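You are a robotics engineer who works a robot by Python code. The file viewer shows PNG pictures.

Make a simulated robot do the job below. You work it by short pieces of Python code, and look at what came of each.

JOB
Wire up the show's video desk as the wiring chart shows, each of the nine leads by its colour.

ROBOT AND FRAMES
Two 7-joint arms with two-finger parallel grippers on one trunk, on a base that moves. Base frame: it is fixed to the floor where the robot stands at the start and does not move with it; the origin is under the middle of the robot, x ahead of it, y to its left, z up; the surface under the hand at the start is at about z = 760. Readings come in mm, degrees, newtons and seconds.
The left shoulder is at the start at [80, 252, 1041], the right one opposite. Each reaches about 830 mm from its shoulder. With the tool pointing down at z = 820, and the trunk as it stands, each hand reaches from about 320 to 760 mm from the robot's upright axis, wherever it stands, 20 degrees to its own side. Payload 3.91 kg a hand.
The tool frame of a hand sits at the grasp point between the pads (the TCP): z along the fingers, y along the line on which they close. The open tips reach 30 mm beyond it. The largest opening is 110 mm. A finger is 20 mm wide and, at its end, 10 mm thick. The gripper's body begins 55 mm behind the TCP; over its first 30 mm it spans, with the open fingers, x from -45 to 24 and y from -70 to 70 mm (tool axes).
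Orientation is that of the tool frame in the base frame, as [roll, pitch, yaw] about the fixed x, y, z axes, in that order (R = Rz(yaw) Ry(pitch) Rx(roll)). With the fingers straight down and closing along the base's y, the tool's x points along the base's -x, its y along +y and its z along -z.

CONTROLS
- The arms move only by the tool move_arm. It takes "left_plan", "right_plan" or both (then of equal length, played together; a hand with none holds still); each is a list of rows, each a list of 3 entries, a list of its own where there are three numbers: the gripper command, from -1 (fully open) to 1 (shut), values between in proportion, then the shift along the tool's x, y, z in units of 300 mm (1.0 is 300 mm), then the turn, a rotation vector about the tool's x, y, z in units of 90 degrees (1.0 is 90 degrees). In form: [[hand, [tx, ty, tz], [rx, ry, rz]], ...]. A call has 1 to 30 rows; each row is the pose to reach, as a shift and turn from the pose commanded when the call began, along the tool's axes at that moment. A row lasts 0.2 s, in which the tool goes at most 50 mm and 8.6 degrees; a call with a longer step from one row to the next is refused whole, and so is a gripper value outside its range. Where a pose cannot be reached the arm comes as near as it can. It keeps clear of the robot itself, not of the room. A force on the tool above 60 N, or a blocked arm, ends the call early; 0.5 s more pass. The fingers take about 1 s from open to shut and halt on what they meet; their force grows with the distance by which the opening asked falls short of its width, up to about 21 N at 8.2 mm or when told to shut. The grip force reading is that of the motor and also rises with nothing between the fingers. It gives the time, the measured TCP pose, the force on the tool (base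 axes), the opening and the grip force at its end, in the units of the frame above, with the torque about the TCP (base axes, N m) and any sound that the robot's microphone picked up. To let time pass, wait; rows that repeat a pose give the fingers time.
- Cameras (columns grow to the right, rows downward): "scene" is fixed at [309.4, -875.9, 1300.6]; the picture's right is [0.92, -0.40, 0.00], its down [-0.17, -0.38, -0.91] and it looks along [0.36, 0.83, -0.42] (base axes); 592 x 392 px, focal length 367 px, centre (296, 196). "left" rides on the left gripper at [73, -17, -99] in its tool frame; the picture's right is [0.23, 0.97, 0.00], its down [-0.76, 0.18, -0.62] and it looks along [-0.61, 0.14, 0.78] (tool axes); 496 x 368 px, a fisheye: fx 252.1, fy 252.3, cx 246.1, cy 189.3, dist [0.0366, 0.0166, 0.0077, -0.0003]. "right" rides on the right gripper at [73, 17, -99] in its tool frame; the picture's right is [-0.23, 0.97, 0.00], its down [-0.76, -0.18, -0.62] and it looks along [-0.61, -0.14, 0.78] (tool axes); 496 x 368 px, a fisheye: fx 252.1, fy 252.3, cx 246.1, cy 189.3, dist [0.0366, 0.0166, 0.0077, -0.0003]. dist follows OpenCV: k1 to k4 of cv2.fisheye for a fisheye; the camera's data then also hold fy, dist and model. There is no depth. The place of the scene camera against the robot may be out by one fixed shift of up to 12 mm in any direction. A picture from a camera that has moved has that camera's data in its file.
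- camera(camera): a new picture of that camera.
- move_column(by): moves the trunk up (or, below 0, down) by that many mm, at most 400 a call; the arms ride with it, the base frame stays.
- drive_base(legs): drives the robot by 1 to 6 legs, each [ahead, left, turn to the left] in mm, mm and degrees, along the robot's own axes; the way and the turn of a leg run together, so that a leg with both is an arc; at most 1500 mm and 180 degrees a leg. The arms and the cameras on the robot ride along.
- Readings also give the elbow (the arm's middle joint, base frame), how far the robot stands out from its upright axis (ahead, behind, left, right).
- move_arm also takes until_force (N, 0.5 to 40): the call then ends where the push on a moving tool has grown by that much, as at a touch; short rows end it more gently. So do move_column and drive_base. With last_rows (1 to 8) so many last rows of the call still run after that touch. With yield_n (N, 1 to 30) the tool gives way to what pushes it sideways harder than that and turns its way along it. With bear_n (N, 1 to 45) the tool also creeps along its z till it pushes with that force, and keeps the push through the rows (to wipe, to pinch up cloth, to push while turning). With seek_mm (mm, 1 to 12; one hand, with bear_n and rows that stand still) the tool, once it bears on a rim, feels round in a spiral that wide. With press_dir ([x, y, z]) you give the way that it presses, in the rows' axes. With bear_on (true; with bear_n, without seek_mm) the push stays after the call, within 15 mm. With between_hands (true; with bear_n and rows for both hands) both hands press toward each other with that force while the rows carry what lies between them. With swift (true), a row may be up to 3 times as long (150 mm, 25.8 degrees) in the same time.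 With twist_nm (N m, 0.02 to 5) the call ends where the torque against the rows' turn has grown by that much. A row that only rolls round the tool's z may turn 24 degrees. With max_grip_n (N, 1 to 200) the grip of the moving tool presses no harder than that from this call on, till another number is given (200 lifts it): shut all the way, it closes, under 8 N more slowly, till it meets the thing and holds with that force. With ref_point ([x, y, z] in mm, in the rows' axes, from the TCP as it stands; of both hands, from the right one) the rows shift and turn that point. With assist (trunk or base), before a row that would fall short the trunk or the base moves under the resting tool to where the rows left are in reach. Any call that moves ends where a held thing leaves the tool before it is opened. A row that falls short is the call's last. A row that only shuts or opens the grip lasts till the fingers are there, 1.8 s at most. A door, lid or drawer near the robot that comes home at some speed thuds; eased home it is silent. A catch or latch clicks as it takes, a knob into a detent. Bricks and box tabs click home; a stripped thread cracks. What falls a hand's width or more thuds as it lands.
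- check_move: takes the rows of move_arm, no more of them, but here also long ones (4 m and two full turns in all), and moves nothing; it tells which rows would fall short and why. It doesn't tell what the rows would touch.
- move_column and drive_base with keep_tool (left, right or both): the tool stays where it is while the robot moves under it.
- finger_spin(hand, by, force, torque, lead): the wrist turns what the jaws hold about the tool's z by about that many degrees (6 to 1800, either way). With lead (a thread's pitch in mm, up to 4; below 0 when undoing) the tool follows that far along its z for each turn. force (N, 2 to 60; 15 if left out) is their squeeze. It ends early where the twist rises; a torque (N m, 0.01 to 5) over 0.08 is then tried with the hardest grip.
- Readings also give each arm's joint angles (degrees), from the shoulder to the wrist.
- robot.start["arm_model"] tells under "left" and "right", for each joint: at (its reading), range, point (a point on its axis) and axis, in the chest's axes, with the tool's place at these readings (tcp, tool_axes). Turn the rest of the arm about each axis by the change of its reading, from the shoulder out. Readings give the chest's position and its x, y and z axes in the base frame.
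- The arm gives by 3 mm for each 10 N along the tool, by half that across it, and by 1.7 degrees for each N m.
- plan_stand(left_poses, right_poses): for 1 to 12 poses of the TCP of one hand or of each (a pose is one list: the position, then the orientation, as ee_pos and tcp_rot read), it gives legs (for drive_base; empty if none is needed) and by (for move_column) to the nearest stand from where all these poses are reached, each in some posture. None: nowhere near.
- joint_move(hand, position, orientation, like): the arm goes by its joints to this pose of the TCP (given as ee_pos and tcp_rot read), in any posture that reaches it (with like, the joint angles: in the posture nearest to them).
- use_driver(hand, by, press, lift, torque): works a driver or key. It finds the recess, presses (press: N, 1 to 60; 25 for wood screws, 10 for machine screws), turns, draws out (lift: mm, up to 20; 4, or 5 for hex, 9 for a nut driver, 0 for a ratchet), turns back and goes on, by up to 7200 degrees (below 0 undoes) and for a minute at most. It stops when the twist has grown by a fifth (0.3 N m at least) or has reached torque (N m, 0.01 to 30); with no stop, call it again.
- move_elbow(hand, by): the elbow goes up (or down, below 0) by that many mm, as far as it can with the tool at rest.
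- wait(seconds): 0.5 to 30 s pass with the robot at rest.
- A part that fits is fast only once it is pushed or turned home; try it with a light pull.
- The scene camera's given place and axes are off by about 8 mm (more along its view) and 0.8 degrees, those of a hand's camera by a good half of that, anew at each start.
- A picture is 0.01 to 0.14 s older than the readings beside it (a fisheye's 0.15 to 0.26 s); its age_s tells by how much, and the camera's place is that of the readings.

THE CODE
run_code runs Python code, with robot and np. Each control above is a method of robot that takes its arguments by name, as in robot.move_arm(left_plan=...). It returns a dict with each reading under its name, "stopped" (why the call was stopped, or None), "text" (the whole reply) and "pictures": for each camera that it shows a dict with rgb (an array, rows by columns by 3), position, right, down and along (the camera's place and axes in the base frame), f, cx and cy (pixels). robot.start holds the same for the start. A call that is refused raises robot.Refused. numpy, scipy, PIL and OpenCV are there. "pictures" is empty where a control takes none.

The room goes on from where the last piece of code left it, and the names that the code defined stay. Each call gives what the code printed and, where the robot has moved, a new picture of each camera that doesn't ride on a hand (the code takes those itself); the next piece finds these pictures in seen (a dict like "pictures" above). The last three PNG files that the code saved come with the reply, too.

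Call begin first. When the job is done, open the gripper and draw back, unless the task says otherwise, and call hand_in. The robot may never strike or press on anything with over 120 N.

Request:
begin()

```text
The code runs in /workdir/runs/start0.
time: 0.0
left_ee_pos: [335.4, 146.6, 1128.0]
left_tcp_rot: [180.0, 0.0, -179.9]
left_ft_force: [0.9, -0.2, -0.7]
left_wrist_torque: [0.03, -0.03, 0.03]
left_width: 109.7
left_gripper_force: 0.0
left_joint angles: [147.8, 34.5, -62.3, 115.9, 129.7, -114.8, 95.6]
left_elbow: [339.4, 419.5, 1171.5]
right_ee_pos: [413.2, -128.6, 1122.7]
right_tcp_rot: [179.9, 0.0, 180.0]
right_ft_force: [-0.6, 0.1, -0.2]
right_wrist_torque: [-0.01, 0.03, 0.04]
right_width: 110.0
right_gripper_force: 0.1
right_joint angles: [146.3, 30.2, -69.0, 103.0, -60.8, 115.2, -96.8]
right_elbow: [356.1, -395.5, 1169.2]
trunk travel left (down, up): [-303.0, 212.0]
robot x, y, heading: [2.0, -2.5, 0.3]
stands out: [461.0, 315.0, 493.0, 467.0]
chest position: [64.0, -0.0, 1051.2]
chest axes: [[0.8341, 0.0, -0.5517], [0.0, 1.0, 0.0], [0.5517, 0.0, 0.8341]]
at 0 s; pictures: scene
```

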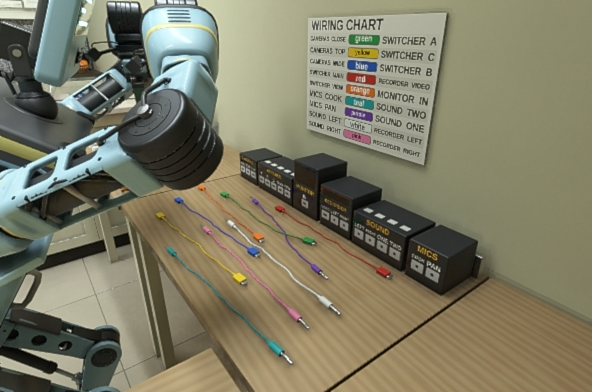

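```python
from PIL import Image
import cv2, os
print(robot.start.keys())
print(robot.start['arm_model'])
def save(p,name,s=2):
    im=Image.fromarray(p['rgb']); im=im.resize((im.width*s,im.height*s),Image.LANCZOS); im.save(name)
for c in ['scene','left','right']:
    r=robot.camera(camera=c)
    p=r['pictures'][c]
    print({k:v for k,v in p.items() if k!='rgb'})
    save(p,c+'.png',3 if c=='scene' else 2)
print(r['text'])
```

```text
dict_keys(['stopped', 'text', 'time', 'left_ee_pos', 'left_tcp_rot', 'left_ft_force', 'left_wrist_torque', 'left_width', 'left_gripper_force', 'left_joint angles', 'left_elbow', 'right_ee_pos', 'right_tcp_rot', 'right_ft_force', 'right_wrist_torque', 'right_width', 'right_gripper_force', 'right_joint angles', 'right_elbow', 'trunk travel left (down, up)', 'robot x, y, heading', 'stands out', 'chest position', 'chest axes', 'pictures', 'arm_model'])
{'left': {'at': [147.76, 34.52, -62.27, 115.9, 129.72, -114.78, 95.6], 'range': [[-66.0, 170.0], [-23.0, 147.0], [-147.0, 147.0], [2.0, 144.0], [-164.0, 164.0], [-115.0, 115.0], [-172.0, 172.0]], 'point': [[20.0, 182.0, 0.0], [20.0, 252.0, 0.0], [63.9, 308.6, 69.6], [162.5, 418.7, 252.1], [142.7, 335.6, 309.3], [78.9, 146.9, 372.1], [109.3, 146.9, 326.2]], 'axis': [[0.0, -1.0, 0.0], [-0.8458, 0.0, 0.5334], [-0.4395, -0.5667, -0.6969], [0.8894, -0.3834, -0.2492], [0.3053, 0.9036, -0.3006], [-0.8301, 0.0979, -0.5489], [-0.5515, -0.0001, 0.8341]], 'slides': [False, False, False, False, False, False, False], 'tcp': [183.7, 146.9, 213.6], 'tool_axes': [[-0.8341, 0.0003, -0.5515], [0.0001, 1.0, 0.0002], [0.5515, 0.0001, -0.8341]]}, 'right': {'at': [146.26, 30.23, -68.96, 103.0, -60.83, 115.16, -96.8], 'range': [[-66.0, 170.0], [-23.0, 147.0], [-147.0, 147.0], [2.0, 144.0], [-164.0, 164.0], [-115.0, 115.0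], [-172.0, 172.0]], 'point': [[20.0, -182.0, 0.0], [20.0, -252.0, 0.0], [67.9, -302.3, 71.7], [178.6, -395.4, 256.8], [178.1, -316.3, 322.4], [147.9, -128.5, 408.8], [178.3, -128.5, 363.0]], 'axis': [[0.0, -1.0, 0.0], [0.8316, 0.0, -0.5554], [0.4798, -0.5035, 0.7185], [-0.8765, -0.3102, 0.368], [-0.1446, 0.8989, 0.4135], [-0.8281, 0.1188, -0.5478], [0.5516, -0.0006, -0.8341]], 'slides': [False, False, False, False, False, False, False], 'tcp': [252.7, -128.6, 250.4], 'tool_axes': [[-0.8341, 0.0004, -0.5516], [0.0006, 1.0, -0.0003], [0.5516, -0.0006, -0.8341]]}}
{'position': array([ 309.4, -875.9, 1300.6]), 'right': array([ 0.9164, -0.4002,  0.    ]), 'down': array([-0.1668, -0.382 , -0.909 ]), 'along': array([ 0.3638,  0.833 , -0.4168]), 'f': 367.2, 'cx': 296.0, 'cy': 196.0, 'age_s': 0.101}
{'position': array([ 261.5,  129.3, 1227.2]), 'right': array([-2.272e-01,  9.739e-01, -5.000e-04]), 'down': array([0.761 , 0.1777, 0.6238]), 'along': array([ 0.6076,  0.1413, -0.7815]), 'f': 252.1, 'cx': 246.1, 'cy': 189.3, 'fy': 252.3, 'dist': array([ 0.0366,  0.0166,  0.0077, -0.0003]), 'model': 'fisheye', 'age_s': 0.192}
{'position': array([ 338.9, -111.5, 1219.8]), 'right': array([ 0.2264,  0.9741, -0.    ]), 'down': array([ 0.7614, -0.1769,  0.6237]), 'along': array([ 0.6074, -0.1413, -0.7817]), 'f': 252.1, 'cx': 246.1, 'cy': 189.3, 'fy': 252.3, 'dist': array([ 0.0366,  0.0166,  0.0077, -0.0003]), 'model': 'fisheye', 'age_s': 0.184}
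taken
at 0 s; pictures: scene.png, left.png, right.png
```

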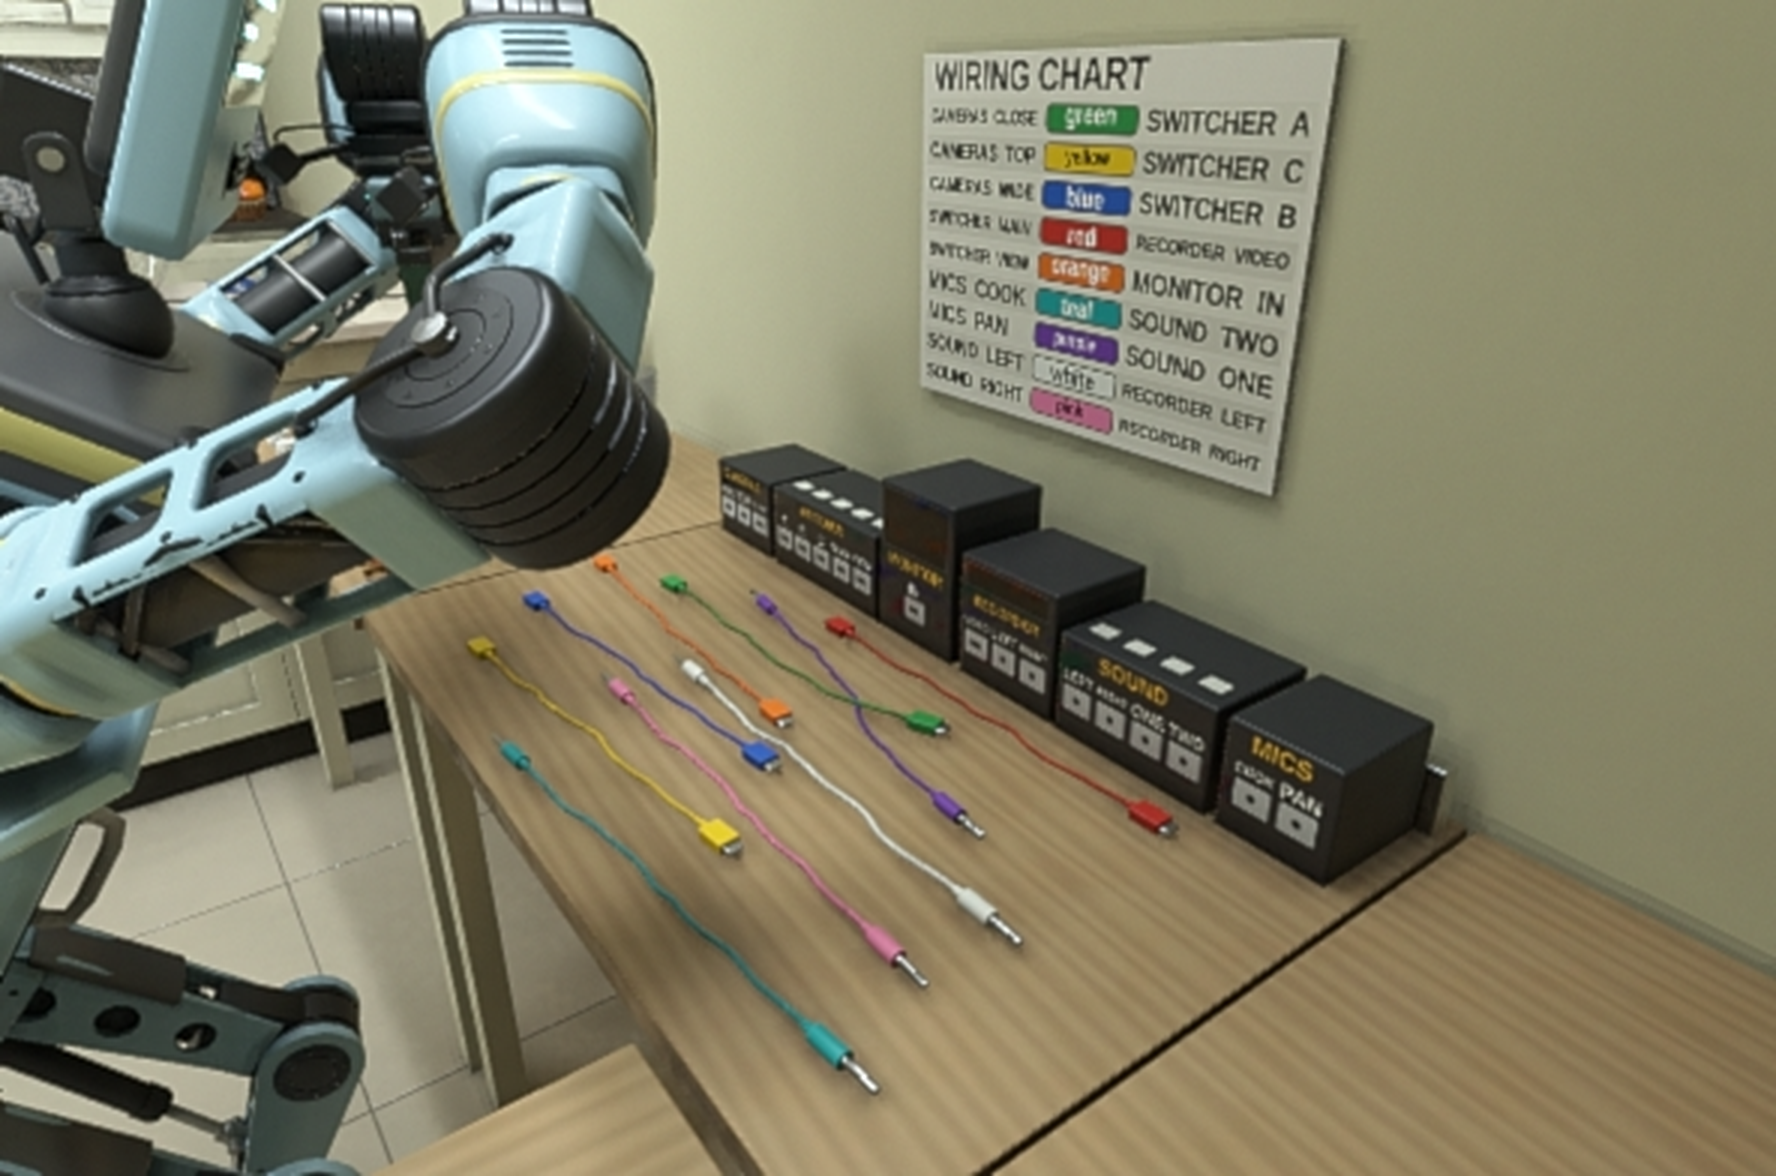

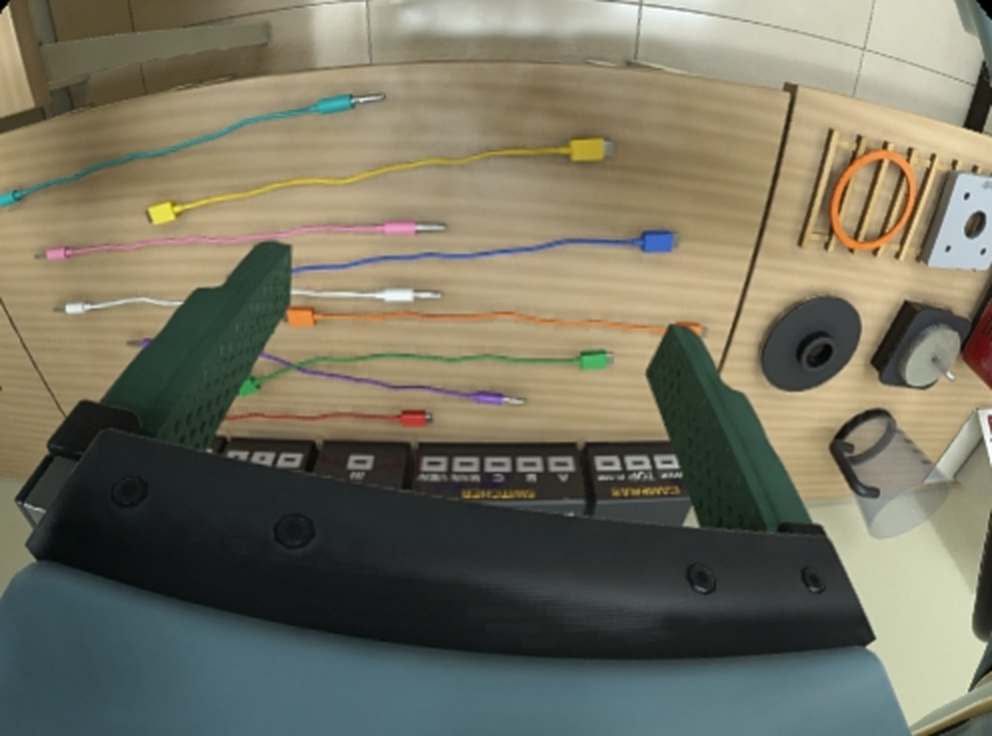

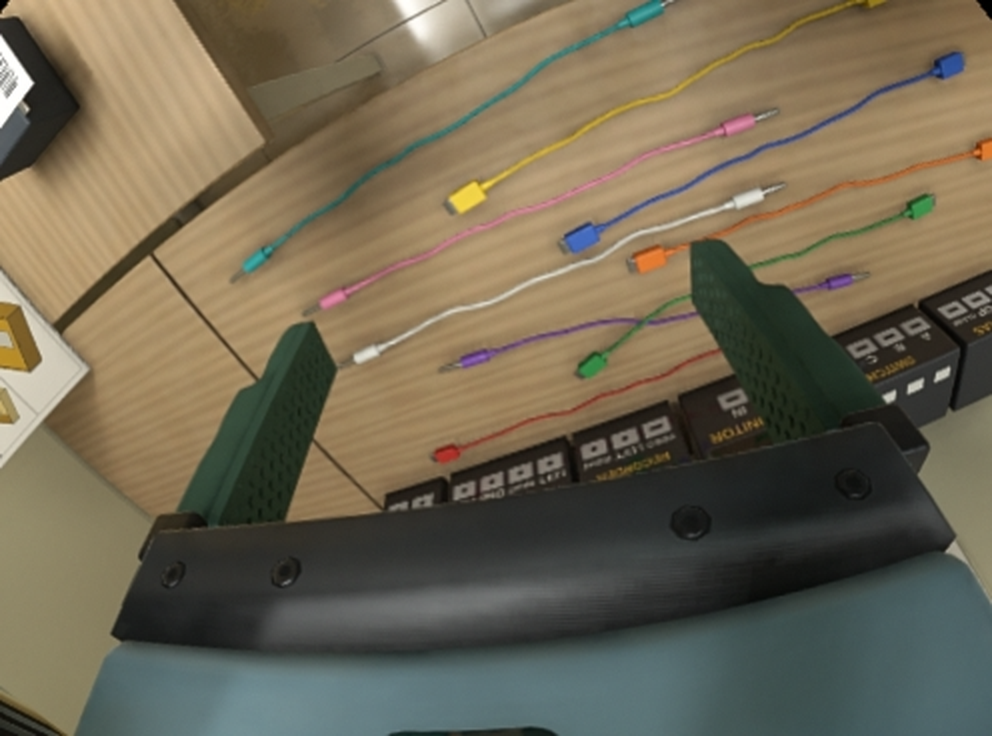

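```python
from scipy.spatial.transform import Rotation as Rot
import time
def Rm(rpy): return Rot.from_euler('xyz',rpy,degrees=True).as_matrix()
def ray(p,u,v):
    if p.get('model')=='fisheye':
        x=(u-p['cx'])/p['f']; y=(v-p['cy'])/p['fy']; td=np.hypot(x,y); k=p['dist']; t=td
        for _ in range(20):
            t=t-(t*(1+k[0]*t**2+k[1]*t**4+k[2]*t**6+k[3]*t**8)-td)/(1+3*k[0]*t**2+5*k[1]*t**4+7*k[2]*t**6+9*k[3]*t**8)
        s=np.sin(t)/max(td,1e-9); d=np.array([x*s,y*s,np.cos(t)])
    else:
        d=np.array([(u-p['cx'])/p['f'],(v-p['cy'])/p['f'],1.])
    d=d[0]*p['right']+d[1]*p['down']+d[2]*p['along']
    return d/np.linalg.norm(d)
def proj(p,X):
    X=np.asarray(X,float); D=X-p['position']
    x=D@p['right'];y=D@p['down'];z=D@p['along']
    if p.get('model')=='fisheye':
        r=np.hypot(x,y); t=np.arctan2(r,z); k=p['dist']
        td=t*(1+k[0]*t**2+k[1]*t**4+k[2]*t**6+k[3]*t**8); s=td/np.maximum(r,1e-9)
        return np.stack([p['cx']+p['f']*x*s,p['cy']+p['fy']*y*s],-1)
    return np.stack([p['cx']+p['f']*x/z,p['cy']+p['f']*y/z],-1)
def hit(p,u,v,val,ax=2):
    d=ray(p,u,v); return p['position']+d*(val-p['position'][ax])/d[ax]
def tri(obs):
    A=np.zeros((3,3));b=np.zeros(3)
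    for p,u,v in obs:
        d=ray(p,u,v);M=np.eye(3)-np.outer(d,d);A+=M;b+=M@p['position']
    X=np.linalg.solve(A,b)
    return X,[np.round(proj(p,X)-[u,v],1) for p,u,v in obs]
def cam(c):
    return robot.camera(camera=c)['pictures'][c]
np.set_printoptions(precision=1,suppress=True,linewidth=160)
S0=cam('scene');L0=cam('left');R0=cam('right')
pts={'tealR':(826,1043),'tealL':(513,755),'yelR':(718,835),'yelL':(481,647),'pinkR':(884,943),'pinkL':(620,690),'blueR':(760,755),'blueL':(536,600),'whR':(975,903),'whL':(692,670),'orR':(774,711),'orL':(604,563),'grR':(925,722),'grL':(673,583),'puR':(947,806),'puL':(766,603),'redR':(1150,815),'redL':(838,626)}
for k,(u,v) in pts.items(): print(k,hit(S0,u/3,v/3,766))
for k,(u,v) in {'mics fr':(1323,884),'mics fl':(1215,822),'sound fr':(1203,811),'rec fr':(1051,720),'mon fr':(951,661),'cam fl':(722,527),'mics br':(1415,828),'table':(1465,830),'edge':(370,622),'edge2':(760,1170)}.items(): print(k,hit(S0,u/3,v/3,760))
print(tri([(S0,718/3,835/3),(L0,161/2,212/2),(R0,466/2,197/2)]))
print(tri([(S0,692/3,670/3),(L0,398/2,295/2),(R0,748/2,198/2)]))
print(tri([(S0,536/3,600/3),(L0,657/2,241/2),(R0,949/2,66/2)]))
```

```text
tealR [ 473.6 -405.1  766. ]
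tealL [335.    2.6 766. ]
yelR [ 468.7 -178.9  766. ]
yelL [328.1 227.1 766. ]
pinkR [ 540.4 -340.1  766. ]
pinkL [443.2  79.2 766. ]
blueR [533.1 -83.9 766. ]
blueL [396.  322.7 766. ]
whR [ 616.3 -329.1  766. ]
whL [517.2  90.5 766. ]
orR [567.6 -18.  766. ]
orL [486.6 399.1 766. ]
grR [688.8 -92.2 766. ]
grL [550.  306.6 766. ]
puR [ 649.7 -216.5  766. ]
puL [633.3 210.4 766. ]
redR [ 793.8 -292.6  766. ]
redL [686.9 123.7 766. ]
mics fr [ 866.2 -407.9  760. ]
mics fl [ 841.6 -314.8  760. ]
sound fr [ 842.1 -298.9  760. ]
rec fr [ 802.4 -127.3  760. ]
mon fr [768.5  13.5 760. ]
cam fl [656.  473.1 760. ]
mics br [ 982.8 -385.   760. ]
table [1017.2 -402.8  760. ]
edge [221.6 350.7 760. ]
edge2 [ 411.4 -467.5  760. ]
(array([ 474.9, -173.6,  767. ]), [array([ 1.9, -2.3]), array([ 2.1, -1.8]), array([-3. , -0.5])])
(array([523.5,  94.3, 770.8]), [array([ 1.6, -2.4]), array([ 1.9, -2.5]), array([-2.8, -0.6])])
(array([404.3, 335.1, 765.4]), [array([ 2. , -1.7]), array([ 1.6, -2.5]), array([-2. , -1.1])])
at 0 s; pictures: none, as the robot has not moved
```

```python
print('side corner',tri([(S0,635/3,1045/3),(R0,268/2,150/2),(L0,48/2,108/2)]))
TH=np.radians(13.4)
RT=Rot.from_euler('z',TH).as_matrix()
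def toT(p): return np.asarray(p)@RT
def toB(p): return RT@np.asarray(p,float)
def hitT(p,u,v,val,ax):
    d=toT(ray(p,u,v));o=toT(p['position']); return o+d*(val-o[ax])/d[ax]
for k,(u,v) in {'mics top':(1338,760),'mics bot':(1323,884),'sound top':(1222,712),'rec top':(1062,600),'mon top':(955,515),'sw top':(778,487),'cam top':(720,458),'pan':(1296,826),'cook':(1251,799),'two':(1184,762),'one':(1146,739),'in':(914,610)}.items(): print(k,hitT(S0,u/3,v/3,748,0))
for k,(u,v) in pts.items(): print(k,hitT(S0,u/3,v/3,766,2))
print(toT([309.4,-875.9,1300]))
print(hitT(S0,1340/3,40/3,880,0),hitT(S0,922/3,388/3,880,0))
```

```text
side corner (array([ 376.8, -341. ,  746.6]), [array([ 4.5, -1.5]), array([ 0.2, -3.3]), array([-1.1, -1.2])])
mics top [ 748.  -590.   865.2]
mics bot [ 748.  -597.5  760.1]
sound top [ 748.  -491.4  857.1]
rec top [ 748.  -315.5  886.9]
mon top [ 748.  -168.3  922. ]
sw top [748.  159.1 858.4]
cam top [748.  301.4 858.1]
pan [ 748.  -568.3  795.2]
cook [ 748.  -528.   796.6]
two [ 748.  -463.   796.1]
one [ 748.  -422.6  797.6]
in [ 748.  -106.4  796.4]
tealR [ 366.8 -503.8  766. ]
tealL [326.5 -75.1 766. ]
yelR [ 414.5 -282.7  766. ]
yelL [371.8 144.9 766. ]
pinkR [ 446.9 -456.1  766. ]
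pinkL [449.5 -25.7 766. ]
blueR [ 499.1 -205.2  766. ]
blueL [460.1 222.2 766. ]
whR [ 523.2 -463.   766. ]
whL [524.1 -31.8 766. ]
orR [ 548. -149.  766.]
orL [565.9 275.5 766. ]
grR [ 648.7 -249.3  766. ]
grL [606.1 170.8 766. ]
puR [ 581.9 -361.2  766. ]
puL [664.8  57.9 766. ]
redR [ 704.4 -468.6  766. ]
redL [696.9 -38.8 766. ]
[  98.  -923.8 1300. ]
[ 880.  -419.3 1328.3] [880.   49.3 981.6]
at 0 s; pictures: none, as the robot has not moved
```

```python
src='''
R0T=np.diag([-1.,1,-1])
def ori(yaw=0,tilt=0,roll=0):
    # tool axes in the table frame
    return Rot.from_euler('z',yaw,degrees=True).as_matrix()@Rot.from_euler('x',roll,degrees=True).as_matrix()@Rot.from_euler('y',-tilt,degrees=True).as_matrix()@R0T
def upd(r):
    global ST
    if 'left_ee_pos' in r: ST=r
    return r
def pose(h,r=None):
    r=r or ST
    return toT(np.array(r[h+'_ee_pos'])), RT.T@Rm(r[h+'_tcp_rot'])
def ytr(R):
    a=Rot.from_matrix(R@R0T.T).as_euler('ZXY',degrees=True); return np.array([a[0],-a[2],a[1]])
def gcmd(w): return float(np.clip(1-2*w/110.,-1,1))
def mkrows(h,wps,g,step=40,astep=7.5):
    p0,R0_=pose(h); rows=[]; pa,Ra=p0,R0_
    for pb,Rb in wps:
        pb=pa if pb is None else np.asarray(pb,float); Rb=Ra if Rb is None else Rb
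        rv=Rot.from_matrix(Ra.T@Rb).as_rotvec()
        n=int(max(1,np.ceil(np.linalg.norm(pb-pa)/step),np.ceil(np.degrees(np.linalg.norm(rv))/astep)))
        for i in range(1,n+1):
            p=pa+(pb-pa)*i/n; R=Ra@Rot.from_rotvec(rv*i/n).as_matrix()
            rows.append((p,R))
        pa,Ra=pb,Rb
    return rows
def rel(h,rows,g):
    p0,R0_=pose(h)
    return [[g,list(map(float,R0_.T@(p-p0)/300)),list(map(float,Rot.from_matrix(R0_.T@R).as_rotvec(degrees=True)/90))] for p,R in rows]
def show(h,r=None):
    r=r or ST; p,R=pose(h,r)
    print(h,'t=%.0f'%r['time'],'p',p,'ytr',ytr(R),'F',toT(r[h+'_ft_force']),'w',r[h+'_width'],'gf',r[h+'_gripper_force'],'q',np.round(r[h+'_joint angles']).astype(int),'STOP:%s'%r['stopped'] if r['stopped'] else '')
def extra(r):
    keys=('time','left_','right_','trunk travel','robot x','stands out','chest ','at ')
    t=[l for l in r['text'].split('\\n') if l.strip() and not l.startswith(keys)]
    if t: print('   >>',' | '.join(t))
def path(h,wps,w=None,step=40,astep=7.5,quiet=False,**kw):
    if w is not None: G[h]=gcmd(w)
    rows=mkrows(h,wps,G[h],step,astep)
    while rows:
        n=min(30,len(rows))
        R0_=pose(h)[1]
        for i in range(n):
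            if Rot.from_matrix(R0_.T@rows[i][1]).magnitude()>2.6: n=i;break
        r=upd(robot.move_arm(**{h+'_plan':rel(h,rows[:n],G[h])},**kw)); rows=rows[n:]
        extra(r)
        if r['stopped']: break
    if not quiet: show(h)
    return r
def go(h,p=None,R=None,**kw): return path(h,[(p,R)],**kw)
def chk(h,wps):
    rows=mkrows(h,wps,G[h],step=400,astep=45)
    r=robot.check_move(**{h+'_plan':rel(h,rows,G[h])}); print(r['text']); return r
def grip(h,w,n=1,**kw):
    G[h]=gcmd(w)
    r=upd(robot.move_arm(**{h+'_plan':[[G[h],[0,0,0],[0,0,0]]]*n},**kw)); extra(r); show(h); return r
def snap(h,name=None,s=2,rot=True):
    p=cam(h); p['hand']=h; p['st']=ST; LOG.append(p); p['id']=len(LOG)-1
    if name:
        im=Image.fromarray(p['rgb'])
        if rot and h!='scene': im=im.rotate(180)
        im.resize((im.width*s,im.height*s),Image.BICUBIC).save(name)
    return p
# arm model
AM=robot.start['arm_model']
def fk(h,q,full=False):
    m=AM[h]; R=np.eye(3); t=np.zeros(3); P=[];A=[]
    for i in range(7):
        a=np.array(m['axis'][i]); a=a/np.linalg.norm(a); c=np.array(m['point'][i])
        P.append(R@c+t);A.append(R@a)
        Ri=Rot.from_rotvec(a*np.radians(q[i]-m['at'][i])).as_matrix()
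        t=R@(c-Ri@c)+t; R=R@Ri
    p=R@np.array(m['tcp'])+t; Rt=R@np.array(m['tool_axes']).T
    return (p,Rt,np.array(P),np.array(A)) if full else (p,Rt)
def chest(r=None):
    r=r or ST
    return toT(r['chest position']), RT.T@np.array(r['chest axes']).T
def ik(h,p,R,q0,ch=None,it=80):
    cp,cR=ch or chest(); p=cR.T@(np.asarray(p,float)-cp); R=cR.T@R
    rg=np.array(AM[h]['range']); q=np.clip(np.array(q0,float),rg[:,0],rg[:,1])
    for k in range(it):
        pp,RR,P,A=fk(h,q,True)
        e=np.r_[(p-pp)/200,Rot.from_matrix(R@RR.T).as_rotvec()]
        if np.linalg.norm(e)<1e-3: break
        J=np.vstack([np.cross(A,pp-P).T/200,A.T]); free=np.ones(7,bool)
        for _ in range(3):
            Jf=J*free; dq=np.degrees(Jf.T@np.linalg.solve(Jf@Jf.T+0.003*np.eye(6),e))
            bad=((q<=rg[:,0]+1)&(dq<0))|((q>=rg[:,1]-1)&(dq>0))
            if not bad.any(): break
            free&=~bad
        dq*=min(1,15/np.abs(dq).max()); q=np.clip(q+dq,rg[:,0]+1,rg[:,1]-1)
    return q,np.linalg.norm(e),cR@P[3]+cp
'''
open('lib1.py','w').write(src); exec(src)
G={'left':-1.,'right':-1.}; LOG=[]
ST=robot.start
show('left');show('right')
for h in ['left','right']:
    p,R=fk(h,ST[h+'_joint angles']); cp,cR=chest(); print(cR@p+cp, ytr(cR@R))
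chk('right',[([520,-300,950],ori(0,20))])
chk('left',[([520,150,950],ori(0,20))])
for h,Y in [('left',150),('right',-300)]:
    print(ik(h,[520,Y,950],ori(0,20),ST[h+'_joint angles']))
```

```text
left t=0 p [ 360.2   64.9 1128. ] ytr [-13.3  -0.    0. ] F [ 0.8 -0.4 -0.7] w 109.7 gf 0.0 q [ 148   34  -62  116  130 -115   96] 
right t=0 p [ 372.1 -220.9 1122.7] ytr [-13.4  -0.    0.1] F [-0.6  0.2 -0.2] w 110.0 gf 0.1 q [146  30 -69 103 -61 115 -97] 
[ 360.    65.2 1128.1] [-13.4   0.    0.1]
[ 371.7 -220.7 1120.7] [-13.4  -0.   -0.1]
every row is in reach
every row is in reach
(array([ 123.3,   58.4,  -72.2,  127.2,   80.6, -101. ,   79.1]), np.float64(1.2816642813853667e-05), array([ 392.5,  441.5, 1048.7]))
(array([ 124.7,   39.5,  -76.3,  103.1, -101.1,   90.8, -131.2]), np.float64(0.00040675033595293555), array([ 243.7, -511.9, 1052.9]))
at 0 s; pictures: scene
```

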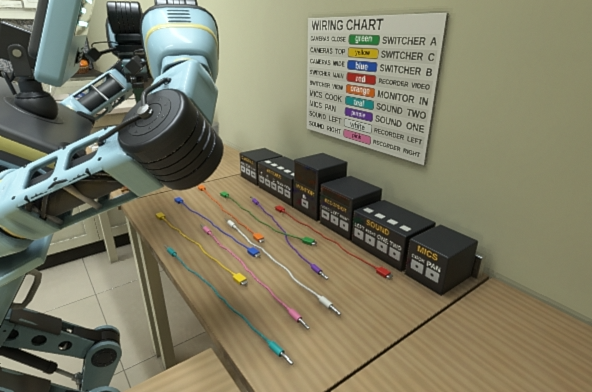

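```python
go('left',[520,150,950],ori(0,10))
go('right',[520,-300,950],ori(0,10))
a=snap('left','a.png',3);b=snap('right','b.png',3)
```

```text
>> left joints allow a turn about the tool's z of: [240.0, -90.0]
left t=2 p [520.  149.7 950.4] ytr [-0.1 10.2  0.2] F [ 0.4 -0.2 -0.1] w 109.7 gf 0.0 q [138  58 -88 120  94 -96  76] 
   >> right joints allow a turn about the tool's z of: [300.0, -30.0]
right t=4 p [ 519.1 -300.4  948.6] ytr [-0.1  9.7 -0.5] F [-0.7 -0.   0. ] w 110.0 gf 0.0 q [ 133   36  -86   94  -89   92 -135]
at 4 s; pictures: scene, a.png, b.png
```

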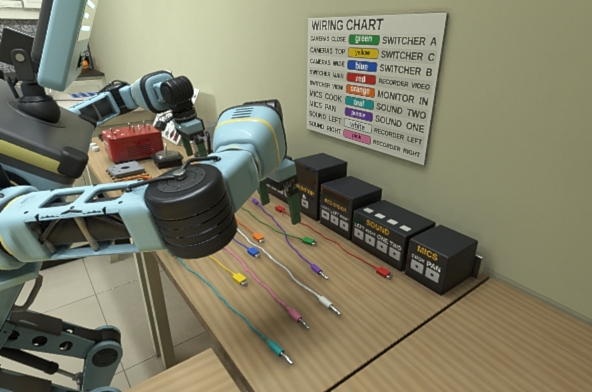

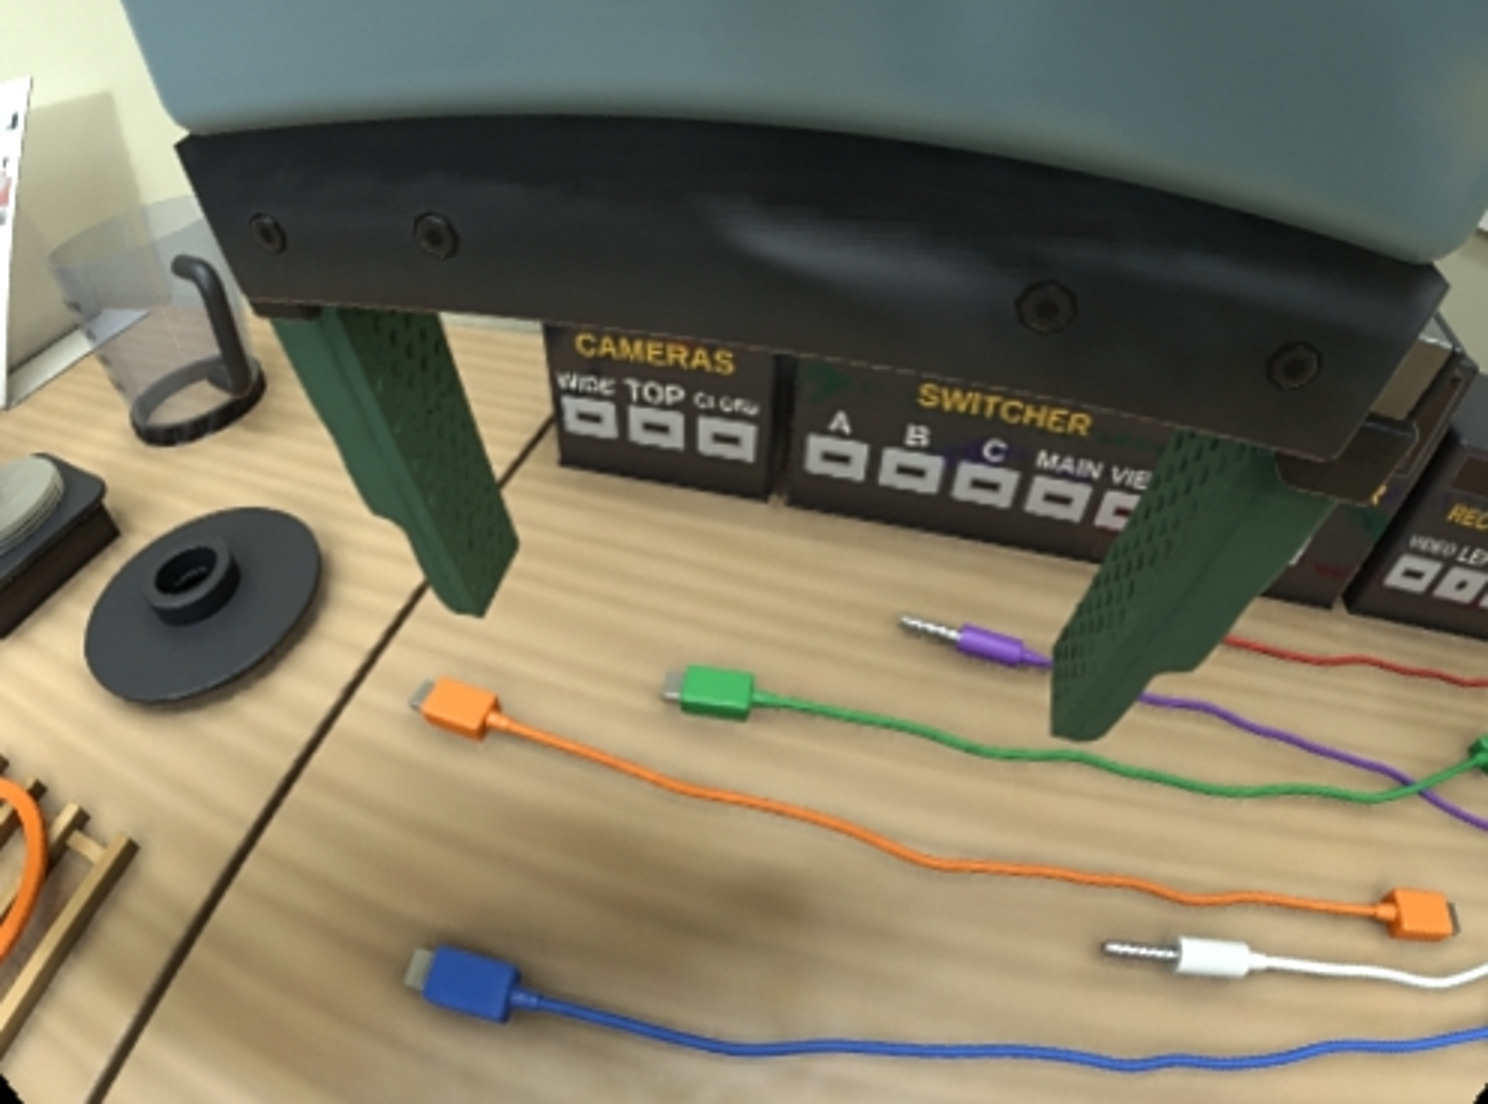

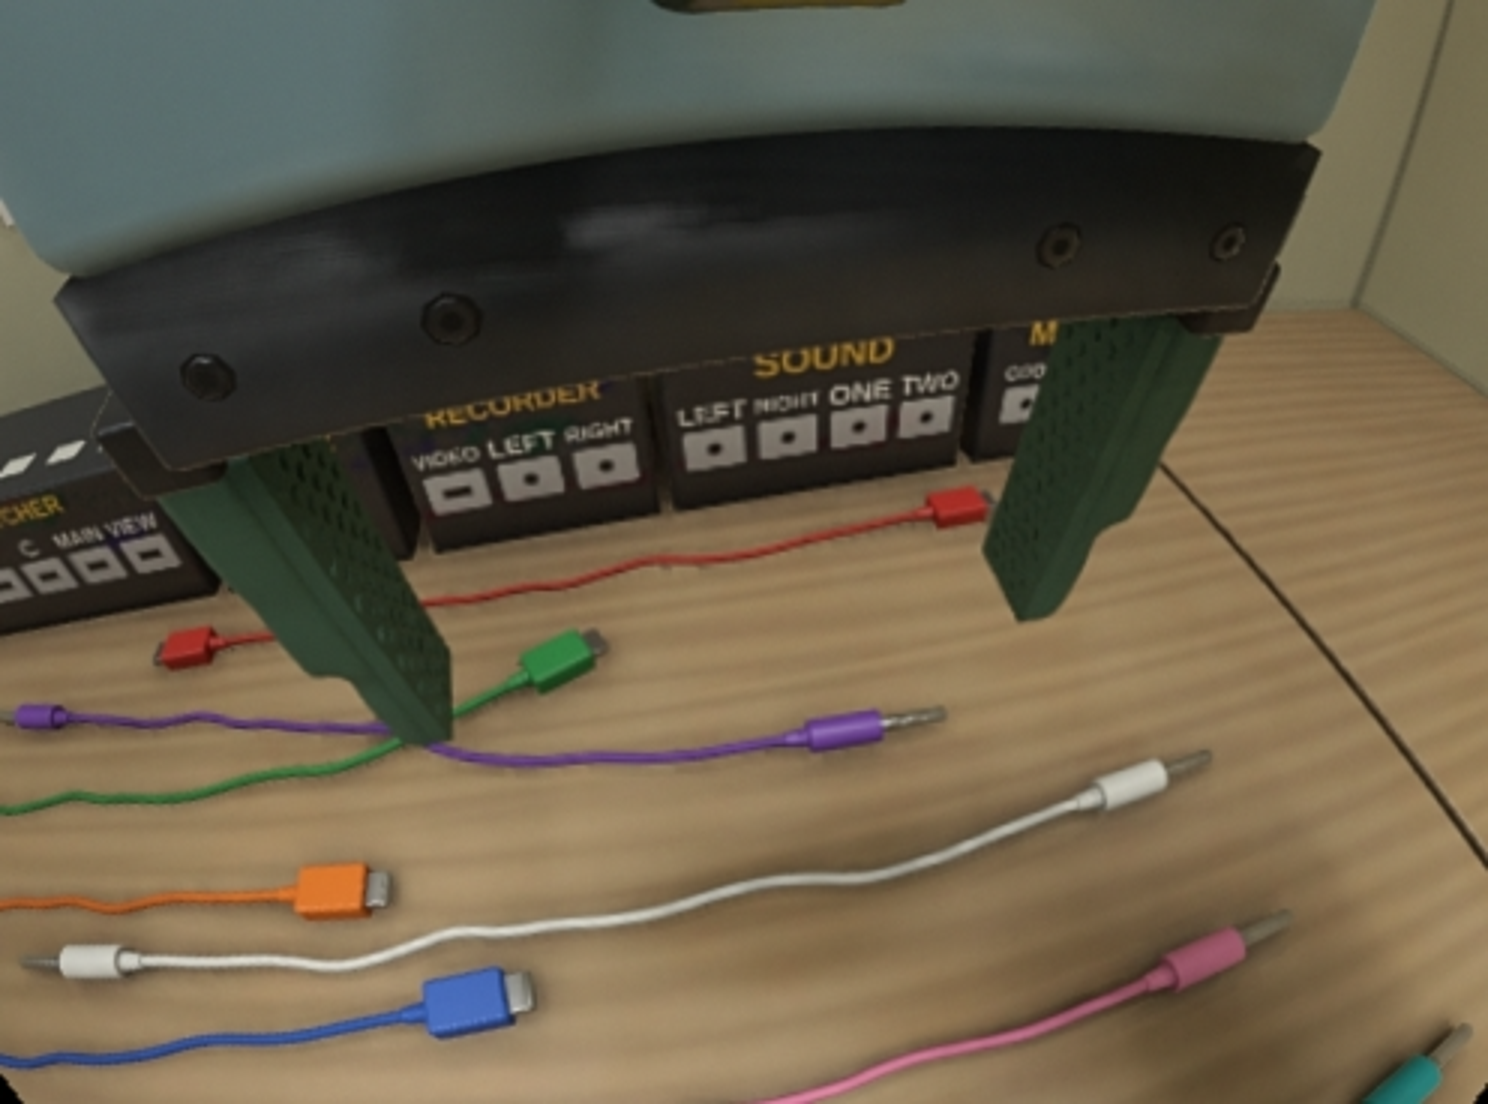

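```python
go('left',[670,170,840],ori(0,30))
go('right',[660,-300,840],ori(0,30))
a=snap('left','a.png',3);b=snap('right','b.png',3)
s=snap('scene'); Image.fromarray(s['rgb'][80:330,150:500]).resize((1400,1000),Image.BICUBIC).save('c.png')
```

```text
>> left joints allow a turn about the tool's z of: [250.0, -110.0]
left t=6 p [672.8 169.6 837.9] ytr [ 0. 30.  0.] F [-0.4 -0.1  0. ] w 109.7 gf 0.0 q [124  55 -96 103  61 -71  68] 
   >> right joints allow a turn about the tool's z of: [340.0, -30.0]
right t=7 p [ 661.2 -299.1  838.9] ytr [ 0.1 29.8  0.1] F [-0.3 -0.2  0.7] w 110.0 gf 0.1 q [ 120   26  -89   74 -111   64 -141]
at 7 s; pictures: scene, a.png, b.png, c.png
```

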